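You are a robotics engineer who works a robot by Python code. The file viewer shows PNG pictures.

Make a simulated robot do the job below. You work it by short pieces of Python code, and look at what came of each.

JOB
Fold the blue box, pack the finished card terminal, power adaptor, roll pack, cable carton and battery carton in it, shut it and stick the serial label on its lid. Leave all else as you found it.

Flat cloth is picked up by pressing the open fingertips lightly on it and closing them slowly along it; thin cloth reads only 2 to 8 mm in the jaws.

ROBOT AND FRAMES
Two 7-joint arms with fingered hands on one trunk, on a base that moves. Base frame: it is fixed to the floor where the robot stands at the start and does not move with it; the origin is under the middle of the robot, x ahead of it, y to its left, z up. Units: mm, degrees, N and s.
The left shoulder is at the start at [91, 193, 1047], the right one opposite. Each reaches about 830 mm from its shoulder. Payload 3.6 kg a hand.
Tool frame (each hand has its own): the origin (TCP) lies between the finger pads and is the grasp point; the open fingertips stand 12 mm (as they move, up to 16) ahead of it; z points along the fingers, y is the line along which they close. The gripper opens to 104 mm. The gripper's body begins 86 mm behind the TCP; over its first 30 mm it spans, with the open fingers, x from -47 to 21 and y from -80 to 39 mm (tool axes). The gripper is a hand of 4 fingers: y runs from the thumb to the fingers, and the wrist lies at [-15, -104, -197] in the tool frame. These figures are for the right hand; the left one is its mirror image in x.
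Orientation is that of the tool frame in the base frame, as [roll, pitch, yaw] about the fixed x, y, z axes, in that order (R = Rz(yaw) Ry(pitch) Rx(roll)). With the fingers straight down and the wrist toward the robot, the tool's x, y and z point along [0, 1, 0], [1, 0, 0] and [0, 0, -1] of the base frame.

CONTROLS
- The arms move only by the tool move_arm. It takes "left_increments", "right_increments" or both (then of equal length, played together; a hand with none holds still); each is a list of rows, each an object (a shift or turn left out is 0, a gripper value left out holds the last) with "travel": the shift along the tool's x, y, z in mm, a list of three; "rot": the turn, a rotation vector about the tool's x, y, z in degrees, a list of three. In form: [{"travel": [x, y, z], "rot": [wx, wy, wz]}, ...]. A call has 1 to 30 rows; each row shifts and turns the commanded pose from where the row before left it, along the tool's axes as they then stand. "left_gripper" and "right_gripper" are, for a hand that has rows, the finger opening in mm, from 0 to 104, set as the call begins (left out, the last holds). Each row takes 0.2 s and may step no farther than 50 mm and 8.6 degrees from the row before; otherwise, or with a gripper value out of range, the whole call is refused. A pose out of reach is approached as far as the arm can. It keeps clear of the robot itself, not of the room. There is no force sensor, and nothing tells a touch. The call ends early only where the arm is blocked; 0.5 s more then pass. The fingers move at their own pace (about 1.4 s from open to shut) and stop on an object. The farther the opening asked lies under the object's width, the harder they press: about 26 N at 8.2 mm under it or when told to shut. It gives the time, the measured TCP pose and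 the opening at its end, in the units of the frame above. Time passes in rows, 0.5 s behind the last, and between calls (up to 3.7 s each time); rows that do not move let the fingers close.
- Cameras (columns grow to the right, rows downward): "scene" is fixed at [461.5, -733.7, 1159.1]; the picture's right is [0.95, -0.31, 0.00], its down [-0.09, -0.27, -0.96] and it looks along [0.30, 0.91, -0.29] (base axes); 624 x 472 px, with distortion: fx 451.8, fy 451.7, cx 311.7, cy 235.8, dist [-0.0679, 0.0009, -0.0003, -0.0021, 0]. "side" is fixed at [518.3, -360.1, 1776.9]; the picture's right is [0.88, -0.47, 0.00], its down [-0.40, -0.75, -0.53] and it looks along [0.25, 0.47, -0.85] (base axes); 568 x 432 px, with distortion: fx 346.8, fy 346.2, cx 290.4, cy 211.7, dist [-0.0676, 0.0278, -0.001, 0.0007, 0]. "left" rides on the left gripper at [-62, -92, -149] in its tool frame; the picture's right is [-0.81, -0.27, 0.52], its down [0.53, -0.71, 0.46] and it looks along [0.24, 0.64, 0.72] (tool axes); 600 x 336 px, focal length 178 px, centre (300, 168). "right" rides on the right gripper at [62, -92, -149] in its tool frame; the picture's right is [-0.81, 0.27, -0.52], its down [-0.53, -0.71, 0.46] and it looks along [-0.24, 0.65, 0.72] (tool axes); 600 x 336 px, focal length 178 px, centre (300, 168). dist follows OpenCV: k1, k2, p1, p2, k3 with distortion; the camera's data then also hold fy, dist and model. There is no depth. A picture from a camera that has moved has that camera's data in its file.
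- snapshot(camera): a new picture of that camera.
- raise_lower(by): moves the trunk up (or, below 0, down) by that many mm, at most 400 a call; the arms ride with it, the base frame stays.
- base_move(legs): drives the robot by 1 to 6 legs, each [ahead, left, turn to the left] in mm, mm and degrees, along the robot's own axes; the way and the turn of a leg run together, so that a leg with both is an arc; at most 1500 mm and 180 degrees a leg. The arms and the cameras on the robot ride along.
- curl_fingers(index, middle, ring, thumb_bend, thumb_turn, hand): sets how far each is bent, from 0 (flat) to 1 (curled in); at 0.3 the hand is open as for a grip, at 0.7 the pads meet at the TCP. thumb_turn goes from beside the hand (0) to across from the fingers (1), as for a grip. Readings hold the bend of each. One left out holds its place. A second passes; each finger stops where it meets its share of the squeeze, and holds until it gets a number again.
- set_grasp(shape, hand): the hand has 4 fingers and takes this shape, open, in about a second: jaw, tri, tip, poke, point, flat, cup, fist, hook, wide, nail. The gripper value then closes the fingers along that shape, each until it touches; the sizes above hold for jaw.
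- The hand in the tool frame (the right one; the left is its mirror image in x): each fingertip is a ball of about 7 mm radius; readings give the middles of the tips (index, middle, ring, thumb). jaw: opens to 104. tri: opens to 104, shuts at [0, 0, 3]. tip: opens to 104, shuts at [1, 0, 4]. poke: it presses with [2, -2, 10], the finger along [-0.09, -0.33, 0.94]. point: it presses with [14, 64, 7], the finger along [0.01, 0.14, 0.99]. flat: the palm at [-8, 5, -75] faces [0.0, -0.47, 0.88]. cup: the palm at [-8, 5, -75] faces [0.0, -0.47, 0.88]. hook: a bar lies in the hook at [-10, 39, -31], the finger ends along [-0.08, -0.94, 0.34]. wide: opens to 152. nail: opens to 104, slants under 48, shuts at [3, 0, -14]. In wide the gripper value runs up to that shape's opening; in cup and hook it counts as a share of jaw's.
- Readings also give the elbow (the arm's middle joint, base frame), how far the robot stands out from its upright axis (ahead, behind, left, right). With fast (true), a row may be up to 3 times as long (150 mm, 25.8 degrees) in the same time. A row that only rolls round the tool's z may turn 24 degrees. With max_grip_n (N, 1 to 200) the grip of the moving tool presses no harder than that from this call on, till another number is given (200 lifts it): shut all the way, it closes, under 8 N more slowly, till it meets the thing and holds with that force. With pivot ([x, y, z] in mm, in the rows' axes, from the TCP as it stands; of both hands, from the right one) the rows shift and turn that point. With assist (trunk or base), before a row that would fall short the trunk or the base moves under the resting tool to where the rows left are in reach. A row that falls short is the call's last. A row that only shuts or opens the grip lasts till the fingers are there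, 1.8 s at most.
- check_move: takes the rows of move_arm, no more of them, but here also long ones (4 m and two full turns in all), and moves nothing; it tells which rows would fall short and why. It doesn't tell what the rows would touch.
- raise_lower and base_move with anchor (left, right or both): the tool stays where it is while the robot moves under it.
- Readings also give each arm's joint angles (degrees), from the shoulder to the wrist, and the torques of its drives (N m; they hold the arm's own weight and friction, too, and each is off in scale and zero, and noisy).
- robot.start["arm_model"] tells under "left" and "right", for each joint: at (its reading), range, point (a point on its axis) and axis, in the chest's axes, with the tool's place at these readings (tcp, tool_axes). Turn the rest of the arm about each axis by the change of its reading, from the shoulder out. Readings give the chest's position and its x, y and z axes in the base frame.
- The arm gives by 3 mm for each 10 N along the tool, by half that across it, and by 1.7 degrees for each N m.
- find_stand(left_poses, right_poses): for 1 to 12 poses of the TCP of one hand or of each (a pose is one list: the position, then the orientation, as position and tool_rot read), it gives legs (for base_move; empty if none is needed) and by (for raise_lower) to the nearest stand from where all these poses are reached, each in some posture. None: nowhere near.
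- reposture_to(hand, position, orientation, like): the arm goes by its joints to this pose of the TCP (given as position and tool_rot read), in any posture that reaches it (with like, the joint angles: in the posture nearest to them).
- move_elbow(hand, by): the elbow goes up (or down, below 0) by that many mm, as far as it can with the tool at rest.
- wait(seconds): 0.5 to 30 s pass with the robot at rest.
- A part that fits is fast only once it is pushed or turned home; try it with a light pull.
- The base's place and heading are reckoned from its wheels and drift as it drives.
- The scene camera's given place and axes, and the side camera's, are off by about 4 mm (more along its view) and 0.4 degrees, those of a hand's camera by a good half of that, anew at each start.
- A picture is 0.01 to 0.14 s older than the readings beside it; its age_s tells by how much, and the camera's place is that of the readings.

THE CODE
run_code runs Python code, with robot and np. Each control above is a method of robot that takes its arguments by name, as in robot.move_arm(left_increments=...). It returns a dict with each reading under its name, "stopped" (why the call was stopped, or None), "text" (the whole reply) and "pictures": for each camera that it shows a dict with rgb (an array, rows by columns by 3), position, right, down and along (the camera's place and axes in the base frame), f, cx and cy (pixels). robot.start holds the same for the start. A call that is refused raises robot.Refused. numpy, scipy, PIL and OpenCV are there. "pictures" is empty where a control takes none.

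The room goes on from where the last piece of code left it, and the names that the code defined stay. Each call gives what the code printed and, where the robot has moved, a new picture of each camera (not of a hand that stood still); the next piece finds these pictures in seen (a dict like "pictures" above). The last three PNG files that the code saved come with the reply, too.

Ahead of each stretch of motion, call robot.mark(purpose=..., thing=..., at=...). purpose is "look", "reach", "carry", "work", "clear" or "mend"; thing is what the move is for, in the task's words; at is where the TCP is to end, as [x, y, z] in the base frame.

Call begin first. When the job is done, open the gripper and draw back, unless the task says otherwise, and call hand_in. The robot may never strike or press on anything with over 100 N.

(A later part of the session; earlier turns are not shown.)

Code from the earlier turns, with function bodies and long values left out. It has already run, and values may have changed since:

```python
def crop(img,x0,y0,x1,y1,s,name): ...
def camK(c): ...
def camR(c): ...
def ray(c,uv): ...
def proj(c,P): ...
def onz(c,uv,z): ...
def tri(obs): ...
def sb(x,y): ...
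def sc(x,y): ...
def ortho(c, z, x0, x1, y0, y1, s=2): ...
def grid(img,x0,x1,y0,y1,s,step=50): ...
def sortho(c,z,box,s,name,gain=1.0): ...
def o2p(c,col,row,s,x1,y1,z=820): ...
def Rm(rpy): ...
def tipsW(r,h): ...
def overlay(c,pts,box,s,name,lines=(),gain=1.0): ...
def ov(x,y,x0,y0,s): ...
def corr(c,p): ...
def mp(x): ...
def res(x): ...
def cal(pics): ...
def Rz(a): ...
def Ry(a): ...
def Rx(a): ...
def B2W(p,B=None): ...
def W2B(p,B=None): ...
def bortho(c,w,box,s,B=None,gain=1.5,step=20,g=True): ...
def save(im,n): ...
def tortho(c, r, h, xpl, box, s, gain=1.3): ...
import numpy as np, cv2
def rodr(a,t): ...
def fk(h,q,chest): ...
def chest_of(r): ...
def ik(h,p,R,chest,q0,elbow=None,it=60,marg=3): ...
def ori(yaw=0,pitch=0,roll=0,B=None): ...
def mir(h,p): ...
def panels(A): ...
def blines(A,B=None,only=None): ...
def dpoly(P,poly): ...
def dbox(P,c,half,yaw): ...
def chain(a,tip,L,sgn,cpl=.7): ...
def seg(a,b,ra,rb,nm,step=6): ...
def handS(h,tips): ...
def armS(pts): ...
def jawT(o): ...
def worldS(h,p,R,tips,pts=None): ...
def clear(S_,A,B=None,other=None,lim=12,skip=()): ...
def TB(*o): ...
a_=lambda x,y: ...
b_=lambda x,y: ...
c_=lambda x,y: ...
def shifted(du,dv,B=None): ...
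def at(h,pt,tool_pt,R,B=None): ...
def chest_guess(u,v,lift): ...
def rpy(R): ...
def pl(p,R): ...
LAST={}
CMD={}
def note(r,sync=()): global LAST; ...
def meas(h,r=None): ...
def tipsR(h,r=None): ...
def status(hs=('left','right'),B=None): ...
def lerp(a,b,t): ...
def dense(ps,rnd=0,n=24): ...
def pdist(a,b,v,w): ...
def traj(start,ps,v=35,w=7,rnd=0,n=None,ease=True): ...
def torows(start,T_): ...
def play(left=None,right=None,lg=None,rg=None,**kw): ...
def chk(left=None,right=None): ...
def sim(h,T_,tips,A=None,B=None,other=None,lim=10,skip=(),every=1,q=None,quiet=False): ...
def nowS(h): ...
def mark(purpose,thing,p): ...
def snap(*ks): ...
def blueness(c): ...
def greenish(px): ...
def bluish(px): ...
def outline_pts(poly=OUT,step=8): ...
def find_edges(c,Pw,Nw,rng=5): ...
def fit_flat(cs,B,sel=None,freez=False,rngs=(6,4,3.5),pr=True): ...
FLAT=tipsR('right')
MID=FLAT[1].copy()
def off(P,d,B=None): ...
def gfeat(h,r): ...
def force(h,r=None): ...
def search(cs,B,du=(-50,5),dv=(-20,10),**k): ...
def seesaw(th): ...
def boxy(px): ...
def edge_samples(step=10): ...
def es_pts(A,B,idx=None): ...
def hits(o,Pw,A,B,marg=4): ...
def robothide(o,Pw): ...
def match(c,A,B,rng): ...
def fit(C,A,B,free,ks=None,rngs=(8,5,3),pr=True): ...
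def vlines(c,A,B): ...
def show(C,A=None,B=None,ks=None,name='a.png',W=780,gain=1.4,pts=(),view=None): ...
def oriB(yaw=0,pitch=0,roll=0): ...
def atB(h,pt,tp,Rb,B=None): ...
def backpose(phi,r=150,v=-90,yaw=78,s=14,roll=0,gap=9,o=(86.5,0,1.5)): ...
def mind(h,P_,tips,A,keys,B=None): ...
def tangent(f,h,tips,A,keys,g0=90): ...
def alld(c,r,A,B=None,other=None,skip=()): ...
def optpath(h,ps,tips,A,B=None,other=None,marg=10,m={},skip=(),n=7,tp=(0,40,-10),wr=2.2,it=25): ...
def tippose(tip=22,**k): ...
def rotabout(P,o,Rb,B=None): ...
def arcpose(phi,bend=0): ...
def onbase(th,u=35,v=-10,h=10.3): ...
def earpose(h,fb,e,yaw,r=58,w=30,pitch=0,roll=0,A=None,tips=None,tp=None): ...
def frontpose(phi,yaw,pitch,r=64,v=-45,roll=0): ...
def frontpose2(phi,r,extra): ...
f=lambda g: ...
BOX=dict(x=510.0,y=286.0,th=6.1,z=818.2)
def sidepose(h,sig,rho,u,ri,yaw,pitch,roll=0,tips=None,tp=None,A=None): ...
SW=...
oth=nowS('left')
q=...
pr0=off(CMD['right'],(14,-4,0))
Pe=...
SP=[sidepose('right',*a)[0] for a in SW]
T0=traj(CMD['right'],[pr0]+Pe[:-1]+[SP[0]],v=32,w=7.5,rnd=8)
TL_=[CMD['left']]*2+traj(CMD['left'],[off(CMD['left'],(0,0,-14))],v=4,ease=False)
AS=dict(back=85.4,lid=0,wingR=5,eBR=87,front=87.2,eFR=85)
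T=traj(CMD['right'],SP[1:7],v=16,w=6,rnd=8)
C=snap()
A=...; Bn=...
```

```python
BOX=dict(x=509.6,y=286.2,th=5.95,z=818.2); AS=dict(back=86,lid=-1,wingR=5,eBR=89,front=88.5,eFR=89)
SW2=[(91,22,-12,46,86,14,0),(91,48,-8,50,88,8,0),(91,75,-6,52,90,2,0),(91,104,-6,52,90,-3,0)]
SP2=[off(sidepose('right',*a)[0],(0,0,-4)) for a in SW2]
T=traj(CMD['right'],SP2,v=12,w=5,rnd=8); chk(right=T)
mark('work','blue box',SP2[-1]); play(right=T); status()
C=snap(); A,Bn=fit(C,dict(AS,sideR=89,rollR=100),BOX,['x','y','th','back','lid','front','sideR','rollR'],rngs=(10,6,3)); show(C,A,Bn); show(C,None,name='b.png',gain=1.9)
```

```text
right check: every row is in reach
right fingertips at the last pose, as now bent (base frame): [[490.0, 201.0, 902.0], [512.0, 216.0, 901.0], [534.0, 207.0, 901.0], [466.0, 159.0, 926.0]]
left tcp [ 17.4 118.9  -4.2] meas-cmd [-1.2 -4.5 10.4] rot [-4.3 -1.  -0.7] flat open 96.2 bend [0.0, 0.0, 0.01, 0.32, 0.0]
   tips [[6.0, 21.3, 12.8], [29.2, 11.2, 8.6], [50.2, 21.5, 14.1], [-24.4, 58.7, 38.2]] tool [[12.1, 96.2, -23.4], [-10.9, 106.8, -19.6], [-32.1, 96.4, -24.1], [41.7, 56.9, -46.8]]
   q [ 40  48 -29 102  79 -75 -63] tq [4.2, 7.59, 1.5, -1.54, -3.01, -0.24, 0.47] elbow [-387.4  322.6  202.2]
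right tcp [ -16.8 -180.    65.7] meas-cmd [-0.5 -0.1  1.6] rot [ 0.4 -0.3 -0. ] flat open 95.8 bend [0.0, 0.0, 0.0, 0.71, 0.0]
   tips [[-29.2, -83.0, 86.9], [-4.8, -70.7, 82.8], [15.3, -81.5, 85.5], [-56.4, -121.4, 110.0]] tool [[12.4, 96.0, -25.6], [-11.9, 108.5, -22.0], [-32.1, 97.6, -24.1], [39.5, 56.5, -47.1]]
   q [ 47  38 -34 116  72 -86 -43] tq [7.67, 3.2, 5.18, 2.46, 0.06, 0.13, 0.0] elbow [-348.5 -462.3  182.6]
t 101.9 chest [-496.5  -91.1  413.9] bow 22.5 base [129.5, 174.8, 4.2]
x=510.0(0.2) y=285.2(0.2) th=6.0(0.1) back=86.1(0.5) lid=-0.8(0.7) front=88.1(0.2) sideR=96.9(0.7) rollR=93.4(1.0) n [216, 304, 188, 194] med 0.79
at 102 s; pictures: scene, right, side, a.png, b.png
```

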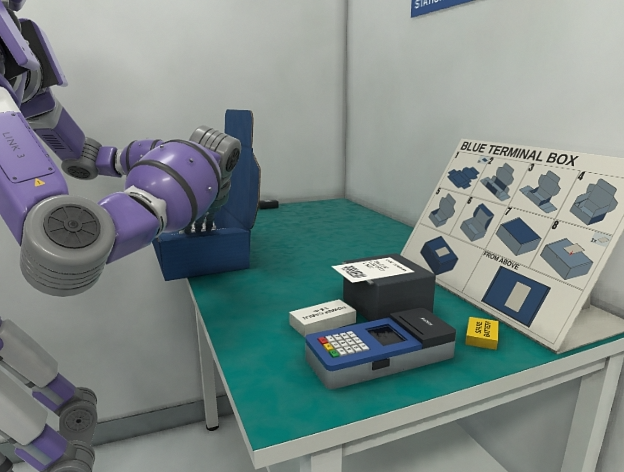

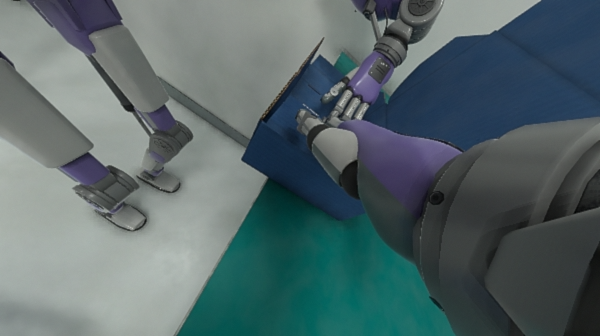

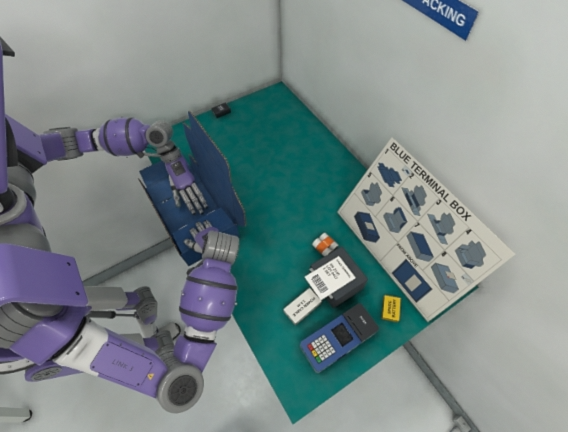

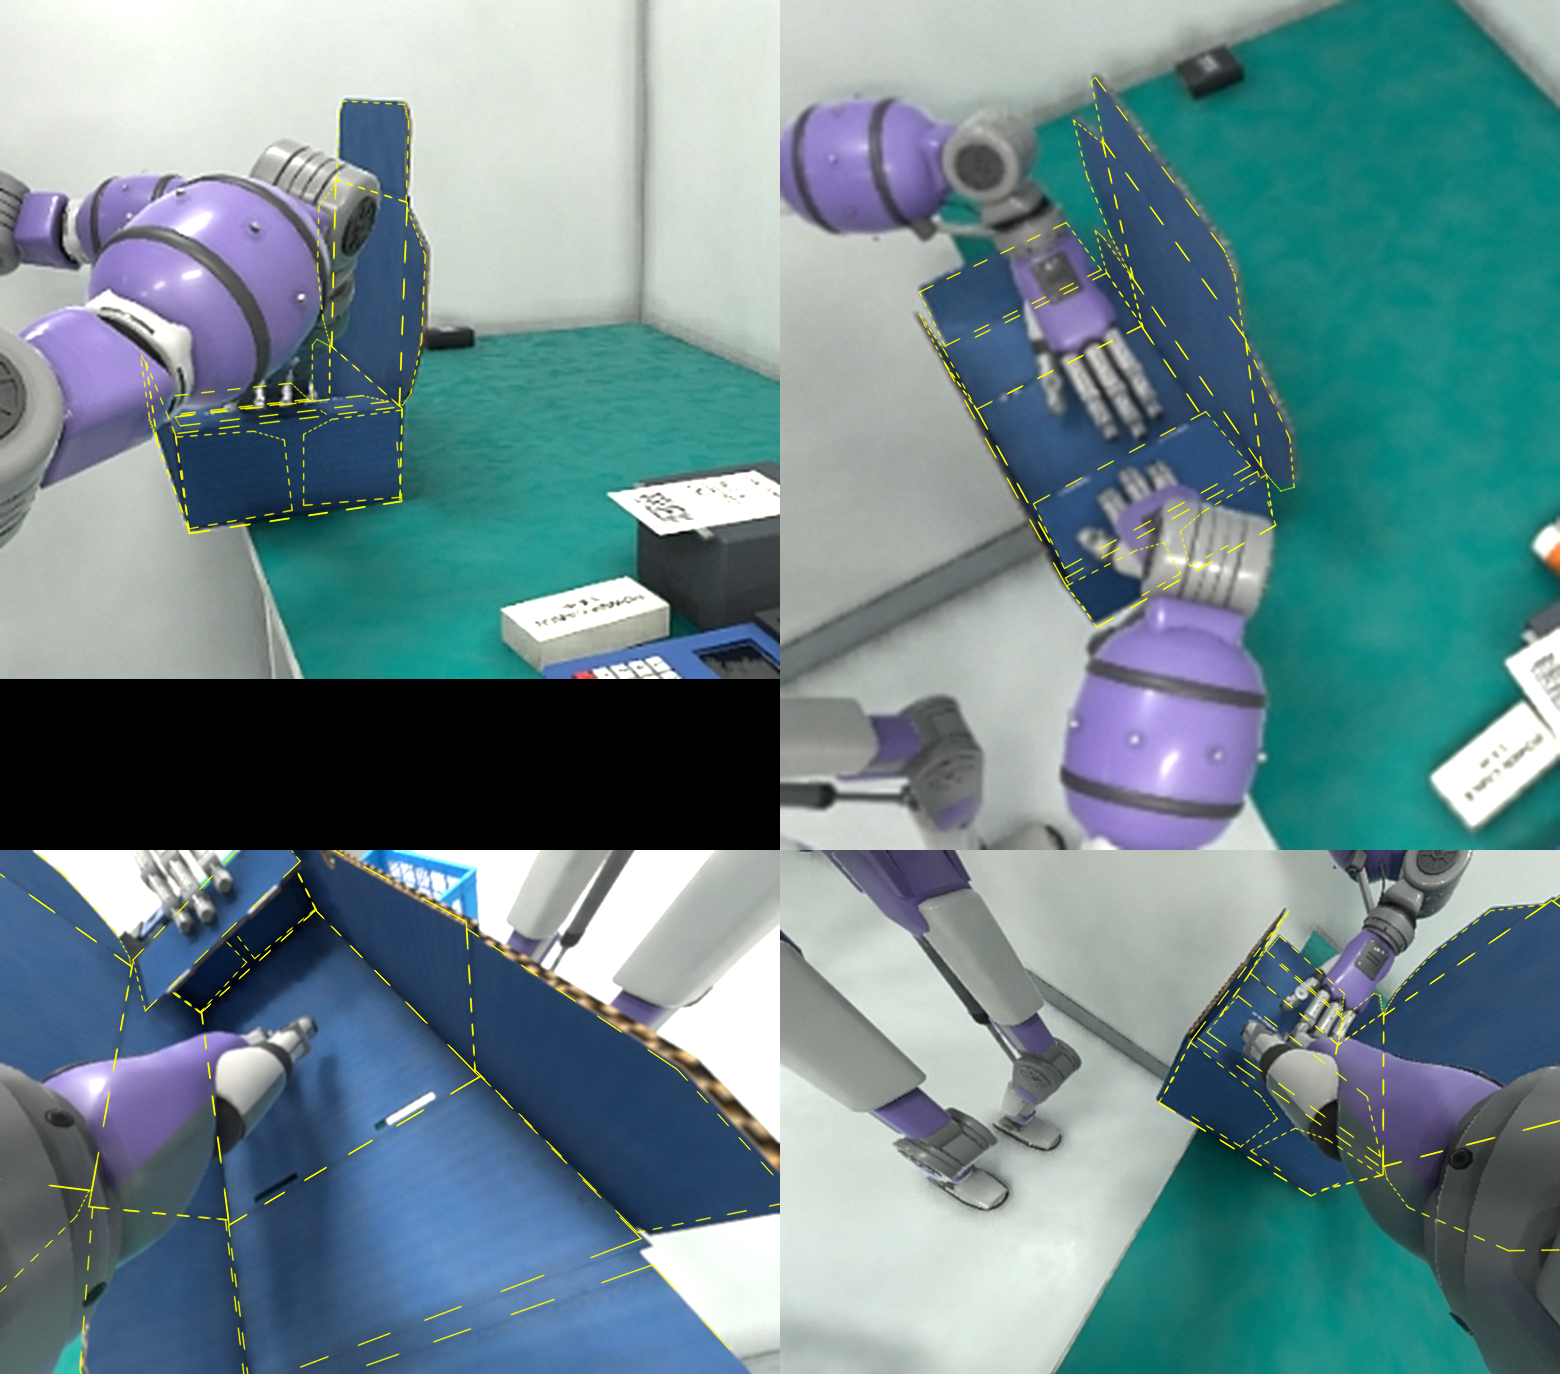

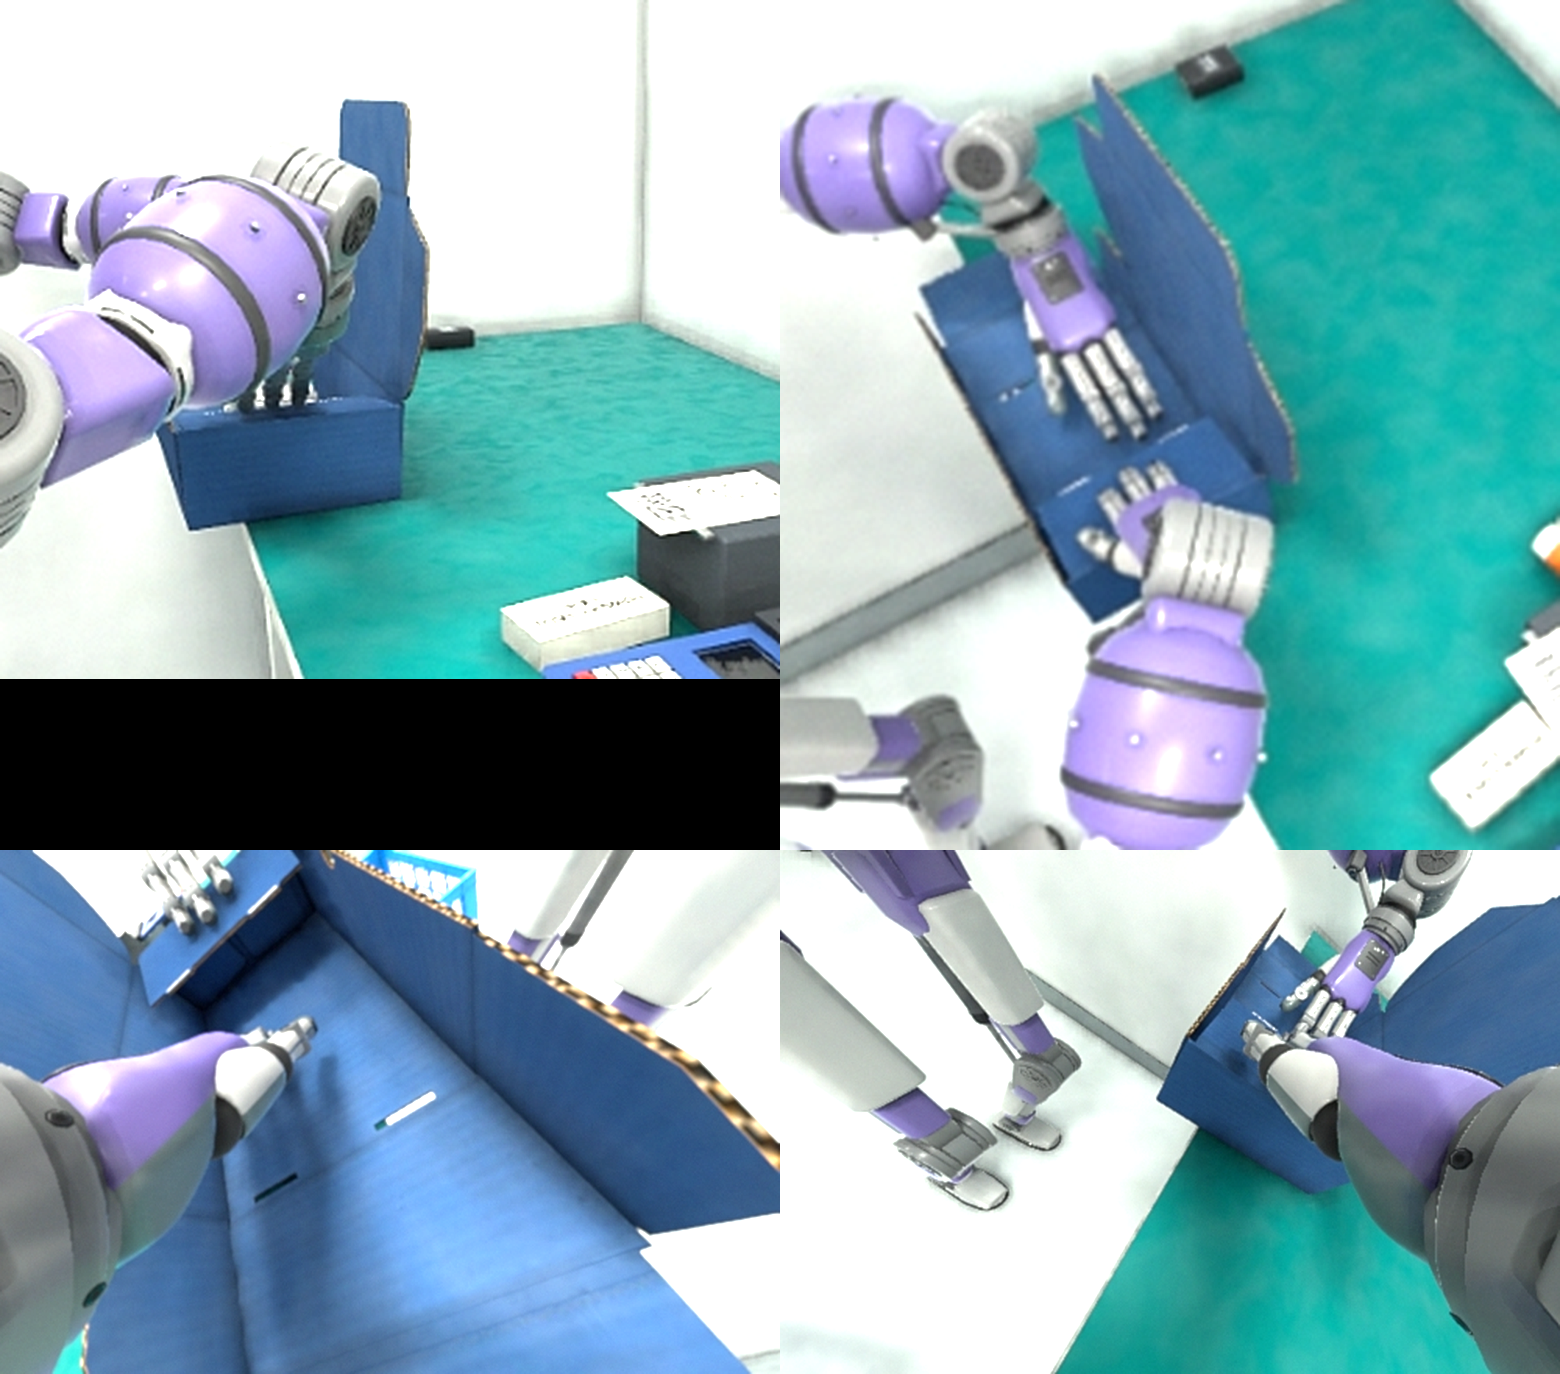

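```python
BOX=dict(x=510.0,y=285.6,th=6.0,z=818.2)
def jt(P_,o,h='right'): return W2B(mir(h,jawT(o))@P_[1].T+P_[0])
for pi in(0,8):
    Ps=at('right',(-2,-74,108),MID,ori(90,pi)); print(pi,'tcp',W2B(Ps[0]),'jaw tips',jt(Ps,104).tolist())
def jawpose(h,ft,o,pitch,u=0):
    s=1 if h=='left' else -1
    return at(h,(u,s*ft[0],ft[1]),jawT(o)[1],ori(-s*90,pitch))
J1=jawpose('right',(76,87),52,20); J2=jawpose('right',(76,45),52,6)
for P_,o,A_ in((J1,52,dict(AS,sideR=90,rollR=95)),(J2,52,dict(AS,sideR=90,rollR=134))):
    print(jt(P_,o).round().tolist()); sim('right',[P_],jawT(o),A_,other=nowS('left'),lim=15)
```

```text
0 tcp [ -12.3 -180.1   89.2] jaw tips [[-18.300000000000008, -121.09999999999998, 86.20000000000003], [-1.3000000000000134, -121.09999999999997, 85.20000000000003], [15.70000000000006, -120.1, 89.20000000000003], [-12.299999999999983, -240.09999999999997, 87.20000000000003]]
8 tcp [ -12.3 -176.5   74.6] jaw tips [[-18.299999999999986, -117.60765243679852, 79.85710304621476], [-1.300000000000002, -117.46847933583845, 78.8668349774732], [15.700000000000042, -117.03490367093713, 82.96708035339951], [-12.300000000000018, -235.58872571800543, 64.28577210070851]]
[[-17.0, -76.0, 87.0], [0.0, -76.0, 87.0], [17.0, -76.0, 91.0], [-11.0, -139.0, 65.0]]
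0 e0 [ 37  22 -19 111  78 -84 -55] innerR/middle3:-4 sideR/thumb3:-2 eFR/thumb3:0 eBR/thumb3:13
[[-17.0, -76.0, 45.0], [0.0, -76.0, 45.0], [17.0, -75.0, 49.0], [-11.0, -143.0, 39.0]]
0 e0 [ 39  19 -25 111  62 -90 -51] innerR/middle3:-3 sideR/thumb3:1 eFR/thumb3:4 eBR/thumb3:13
at 102 s; pictures: none, as the robot has not moved
```

```python
Ps=at('right',(-1,-73,110),MID,ori(90,0))
mark('work','blue box',Ps)
play(right=traj(CMD['right'],[Ps],v=12))
note(robot.set_grasp(shape='jaw',hand='right')); status(('right',))
C=snap()
for s0,r0 in((62,115),(75,100)): A,Bn=fit(C,dict(AS,sideR=s0,rollR=r0),BOX,['sideR','rollR','back','front'],rngs=(14,10,6,3))
show(C,A,Bn); show(C,None,name='b.png',gain=1.9)
```

```text
right tcp [ -11.7 -178.    92.9] meas-cmd [-0.4  1.1  1.7] rot [ 0.5 -0.3  0.3] jaw open 97.7 bend [0.29, 0.22, 0.28, 0.32, 0.9]
   tips [[-17.9, -118.0, 92.3], [-1.0, -105.2, 93.1], [16.0, -114.9, 95.1], [-21.2, -229.9, 88.5]] tool [[5.9, 60.0, 1.1], [-11.0, 72.7, 0.5], [-28.0, 62.9, -1.5], [9.8, -51.9, 3.9]]
   q [ 49  38 -31 116  77 -86 -43] tq [7.14, 5.11, 4.32, 1.03, -0.67, -0.69, -0.08] elbow [-339.5 -462.3  190.1]
t 104.3 chest [-496.7  -90.8  414. ] bow 22.5 base [129.5, 174.8, 4.2]
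sideR=71.5(0.3) rollR=103.0(0.4) back=87.4(0.1) front=87.9(0.2) n [188, 271, 225, 183] med 0.84
sideR=71.5(0.3) rollR=103.1(0.4) back=87.4(0.1) front=87.9(0.2) n [188, 272, 223, 184] med 0.85
at 105 s; pictures: scene, right, side, a.png, b.png
```

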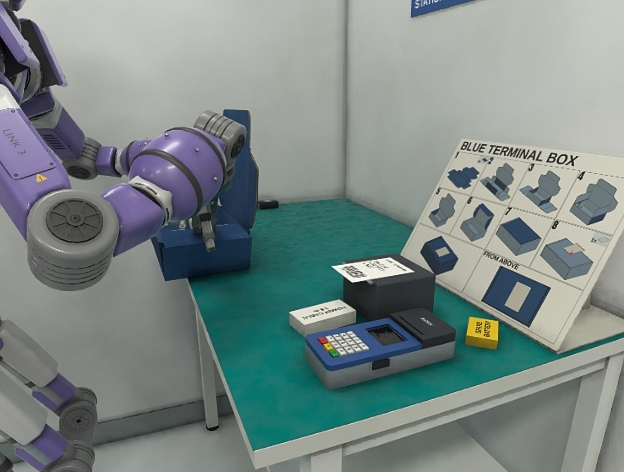

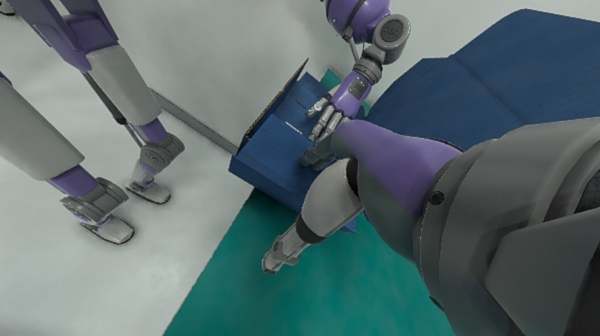

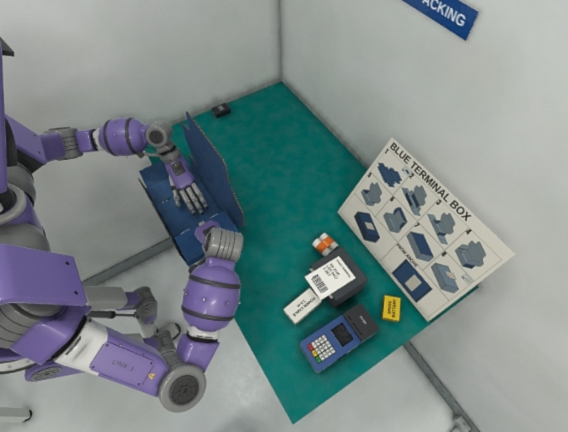

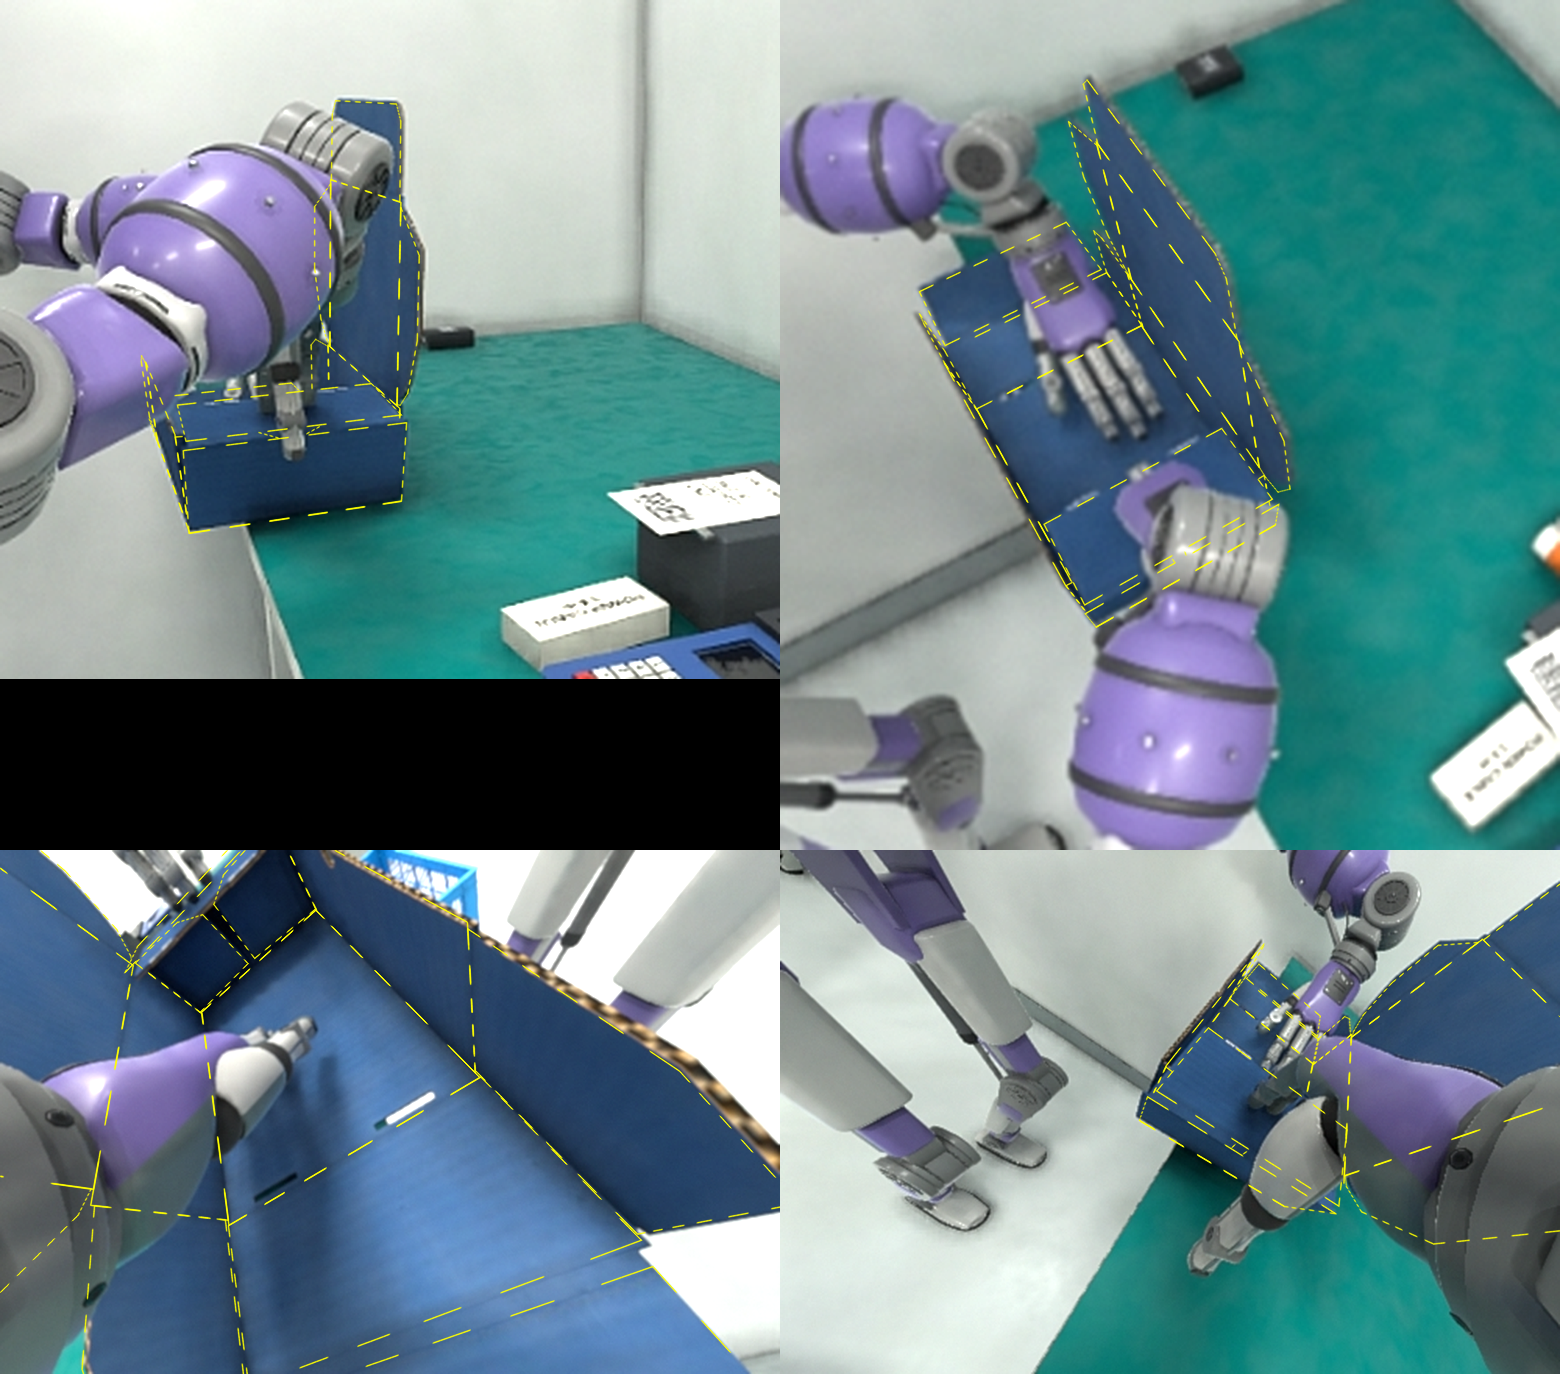

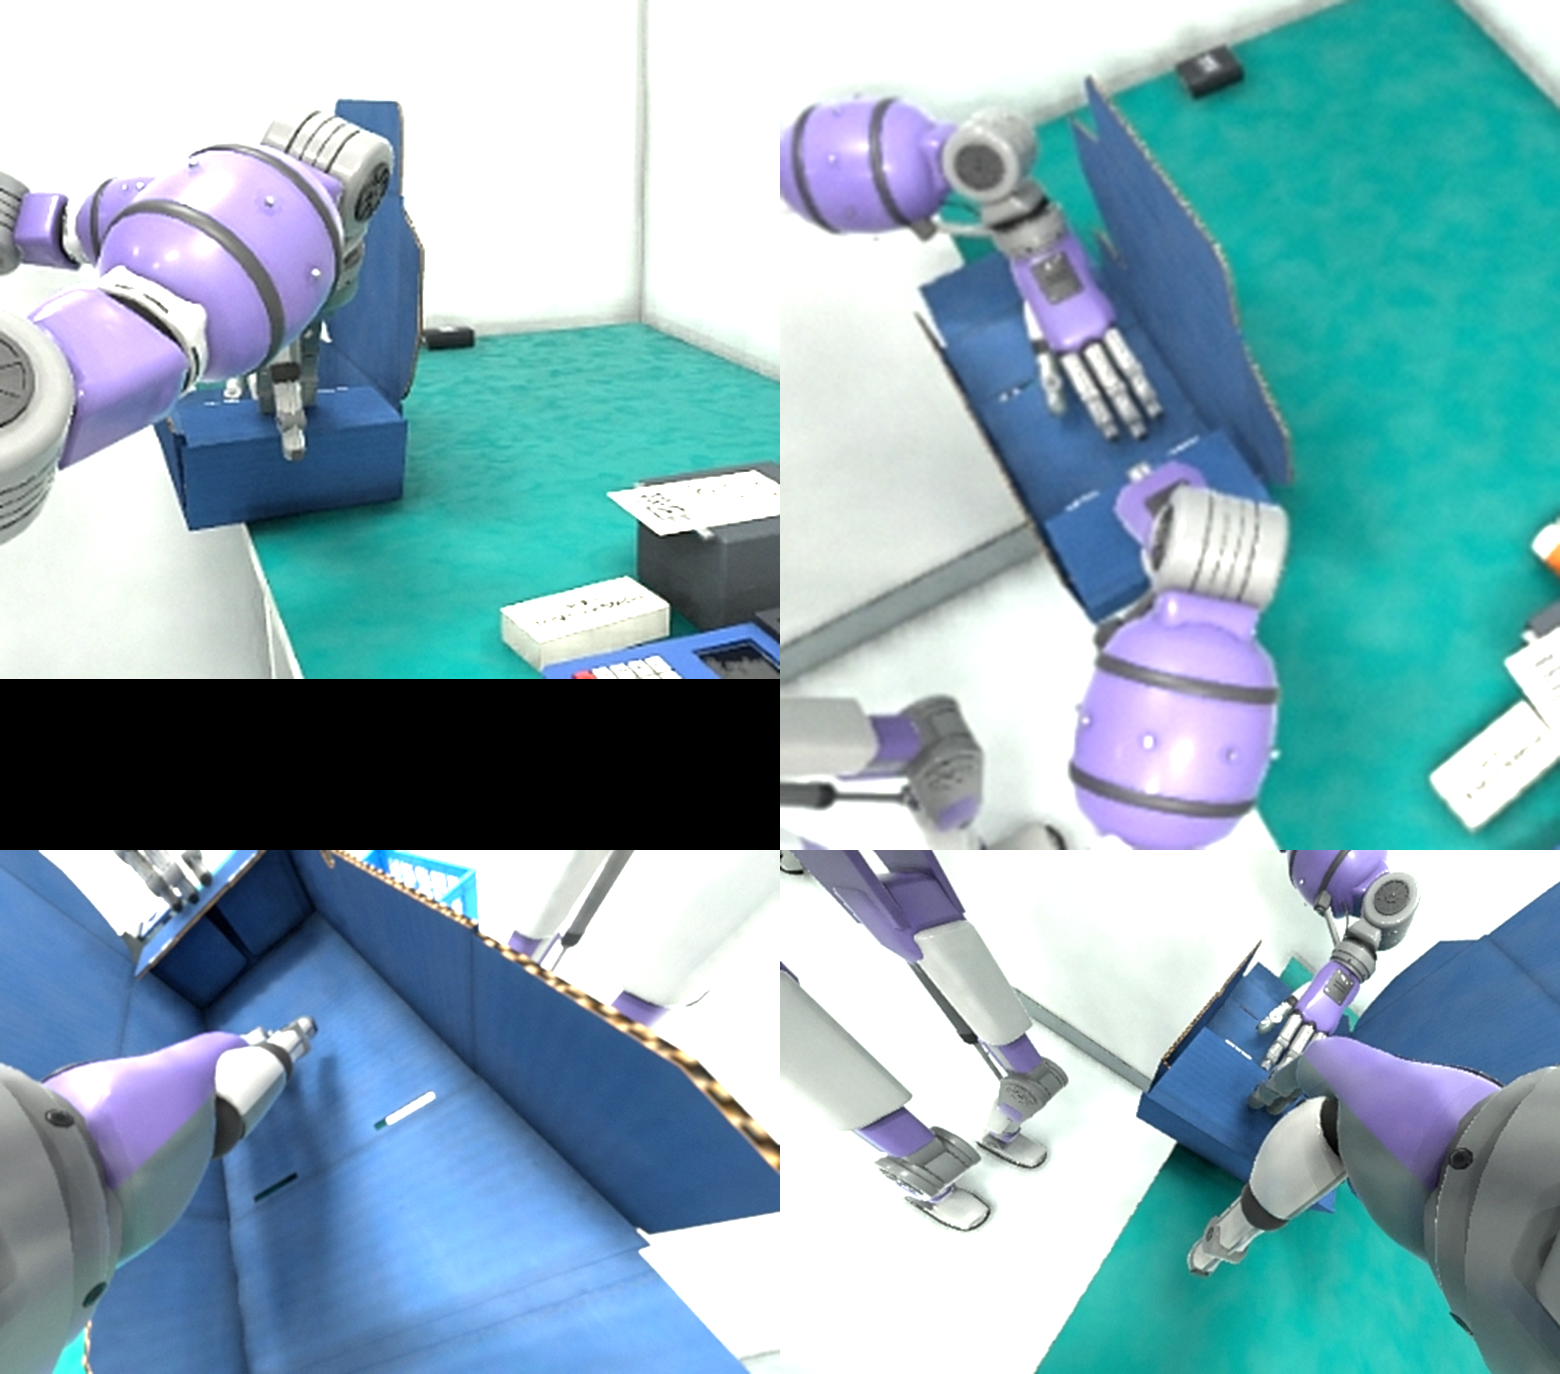

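```python
J1=jawpose('right',(77,89),52,20); J2=jawpose('right',(77,45),52,6)
T=traj(CMD['right'],[J1],n=9,ease=False); chk(right=T+[J2])
mark('work','blue box',J2); play(right=T,rg=52); status(('right',))
C=snap(); A,Bn=fit(C,dict(AS,sideR=88,rollR=92),BOX,['x','y','th','sideR','rollR'],rngs=(10,6,3))
tp=W2B(tipsW(LAST,'right'))
if tp[3,1]<-136 and tp[3,2]<72 and tp[:3,1].max()<-62:
    play(right=traj(CMD['right'],[J2],v=8,w=3)); status()
    C=snap(); A,Bn=fit(C,dict(AS,sideR=88,rollR=134),BOX,['x','y','th','sideR','rollR','back','front'],rngs=(10,6,3))
show(C,A,Bn); show(C,None,name='b.png',gain=1.9)
```

```text
right check: every row is in reach
right fingertips at the last pose, as now bent (base frame): [[498.0, 232.0, 866.0], [515.0, 237.0, 868.0], [532.0, 237.0, 869.0], [515.0, 115.0, 855.0]]
right tcp [ -10.  -111.3   81.9] meas-cmd [ 1.  -1.9  0.4] rot [-0.1  0.2 -0.1] jaw open 51.3 bend [0.51, 0.51, 0.52, 0.5, 1.0]
   tips [[-15.6, -80.2, 89.1], [1.4, -79.4, 89.0], [17.4, -82.4, 92.5], [-10.4, -142.6, 67.5]] tool [[5.7, 31.7, 3.8], [-11.3, 32.4, 4.1], [-27.3, 30.8, -0.2], [0.3, -34.4, 2.9]]
   q [ 41  31 -28 111  84 -75 -53] tq [8.07, 1.57, 4.15, 3.39, 1.18, 0.75, 0.06] elbow [-362.5 -431.4  151.5]
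t 106.8 chest [-496.2  -91.5  413.7] bow 22.5 base [129.5, 174.8, 4.2]
x=509.0(0.1) y=286.0(0.2) th=6.0(0.1) sideR=92.0(0.3) rollR=96.6(0.5) n [171, 338, 181, 204] med 0.79
left tcp [ 17.  118.9  -3.9] meas-cmd [-1.4 -5.2 10.7] rot [-4.6 -1.1 -0.6] flat open 96.2 bend [0.0, 0.0, 0.01, 0.32, 0.0]
   tips [[5.6, 21.3, 13.5], [28.9, 13.0, 8.3], [49.8, 21.6, 15.0], [-24.8, 58.9, 38.7]] tool [[12.1, 96.2, -23.4], [-11.0, 105.1, -18.3], [-32.1, 96.4, -24.1], [41.7, 56.9, -46.8]]
   q [ 40  48 -29 102  79 -75 -63] tq [4.02, 7.59, 1.25, -1.75, -3.44, -0.57, 0.49] elbow [-387.4  322.6  202.2]
right tcp [ -11.3 -108.9   45.9] meas-cmd [-0.3  1.3  0.4] rot [ 0.1 -0.  -0.2] jaw open 45.8 bend [0.52, 0.54, 0.57, 0.52, 1.0]
   tips [[-17.7, -77.3, 45.6], [-0.0, -80.5, 45.2], [15.5, -83.9, 48.5], [-11.4, -141.1, 38.9]] tool [[6.5, 31.4, 3.7], [-11.2, 28.2, 3.7], [-26.8, 25.2, 0.1], [-0.1, -32.7, 3.5]]
   q [ 45  30 -37 111  70 -78 -45] tq [7.67, 1.62, 3.79, 2.56, 0.2, -0.04, 0.06] elbow [-346.5 -421.5  157.6]
t 109.2 chest [-496.5  -91.2  413.9] bow 22.5 base [129.5, 174.8, 4.2]
x=509.2(0.1) y=285.0(0.2) th=6.0(0.1) sideR=91.4(0.3) rollR=142.7(0.3) back=86.9(0.1) front=88.5(0.2) n [181, 274, 164, 203] med 0.64
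at 109 s; pictures: scene, right, side, a.png, b.png
```

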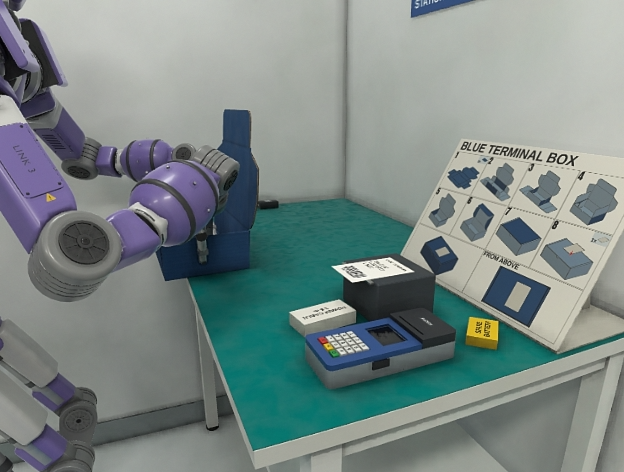

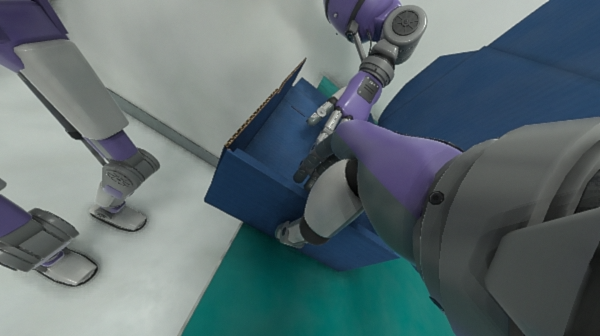

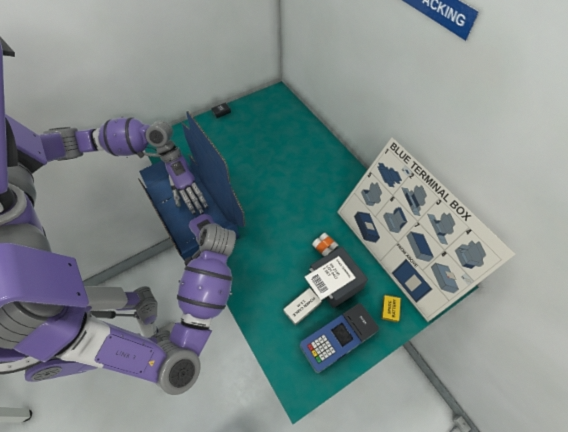

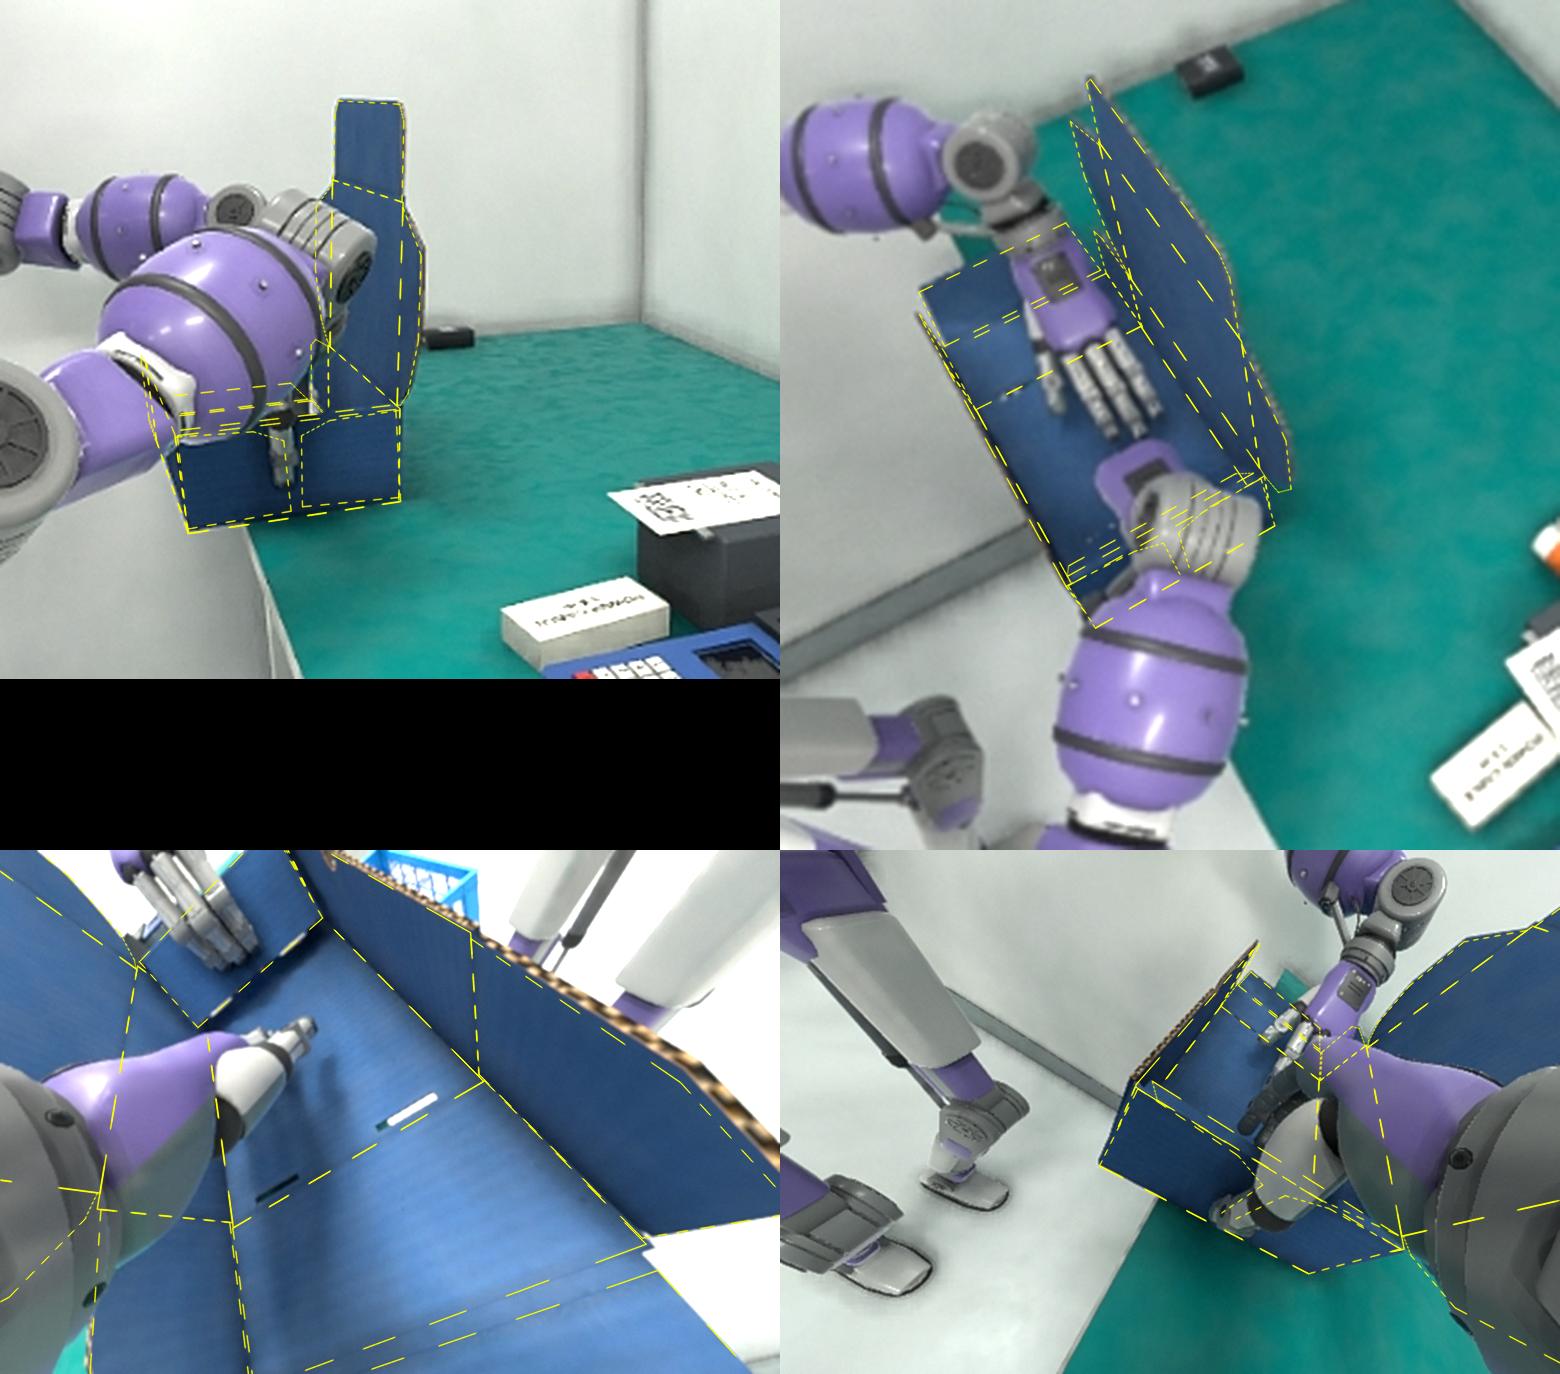

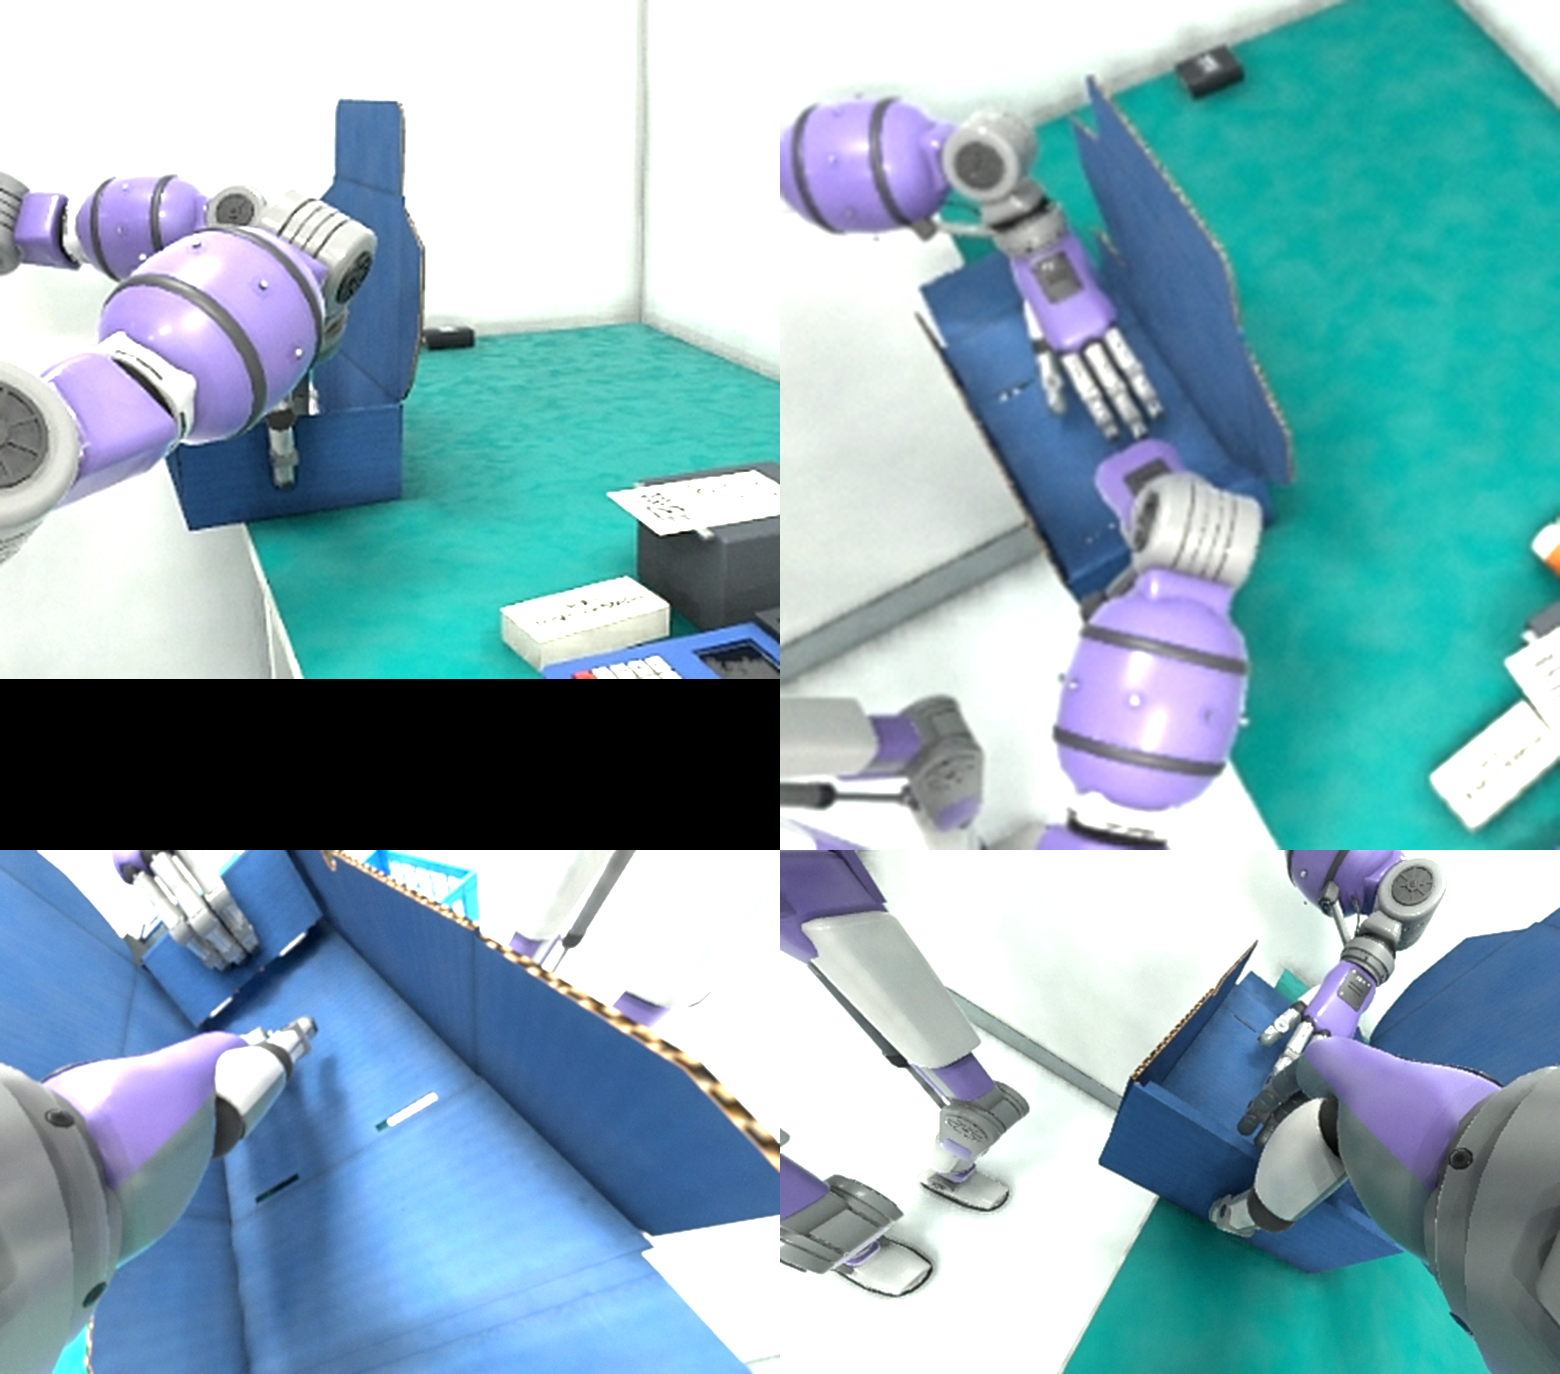

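```python
J3=at('right',(-10,-129,32),(0,0,0),ori(90,0))
T=traj(CMD['right'],[J3],n=4,ease=False)+[J3]*5
mark('work','blue box',J3); play(right=T,rg=0); status()
C=snap(); A,Bn=fit(C,dict(AS,sideR=90,rollR=178),BOX,['x','y','th','sideR','rollR','back','front'],rngs=(8,5,3))
show(C,A,Bn); crop(np.clip(C['left']['rgb']*2.2,0,255),200,0,340,130,9,'b.png')
```

```text
left tcp [ 16.7 120.   -3.7] meas-cmd [-1.7 -4.  10.9] rot [-4.3 -1.  -0.5] flat open 96.2 bend [0.0, 0.0, 0.01, 0.32, 0.0]
   tips [[5.6, 22.4, 13.3], [28.4, 12.0, 9.9], [49.7, 22.6, 14.6], [-24.9, 59.7, 38.7]] tool [[12.1, 96.2, -23.4], [-10.6, 107.0, -20.4], [-32.1, 96.4, -24.1], [41.7, 56.9, -46.8]]
   q [ 40  48 -29 102  78 -75 -63] tq [4.03, 7.59, 1.82, -1.36, -2.99, -0.51, 0.45] elbow [-387.4  322.6  202.2]
right tcp [ -11.1 -126.6   32.1] meas-cmd [-1.1  2.4  0.1] rot [ 0.5 -0.2  0.3] jaw open 27.3 bend [0.59, 0.6, 0.6, 0.61, 1.0]
   tips [[-16.5, -105.5, 29.6], [-0.2, -105.4, 29.8], [16.8, -105.4, 32.3], [-10.8, -141.4, 31.1]] tool [[5.3, 21.1, 2.7], [-11.0, 21.2, 2.5], [-28.0, 21.1, 0.1], [-0.2, -14.8, 0.9]]
   q [ 47  31 -39 111  67 -80 -44] tq [7.39, 5.16, 4.85, 0.6, -1.05, -0.65, -0.06] elbow [-343.3 -424.3  162.3]
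t 111.5 chest [-496.7  -90.7  413.9] bow 22.5 base [129.5, 174.7, 4.2]
x=509.1(0.1) y=286.2(0.3) th=6.2(0.1) sideR=90.1(0.4) rollR=152.4(3.5) back=87.0(0.1) front=88.4(0.2) n [177, 261, 173, 171] med 0.66
at 111 s; pictures: scene, right, side, a.png, b.png
```

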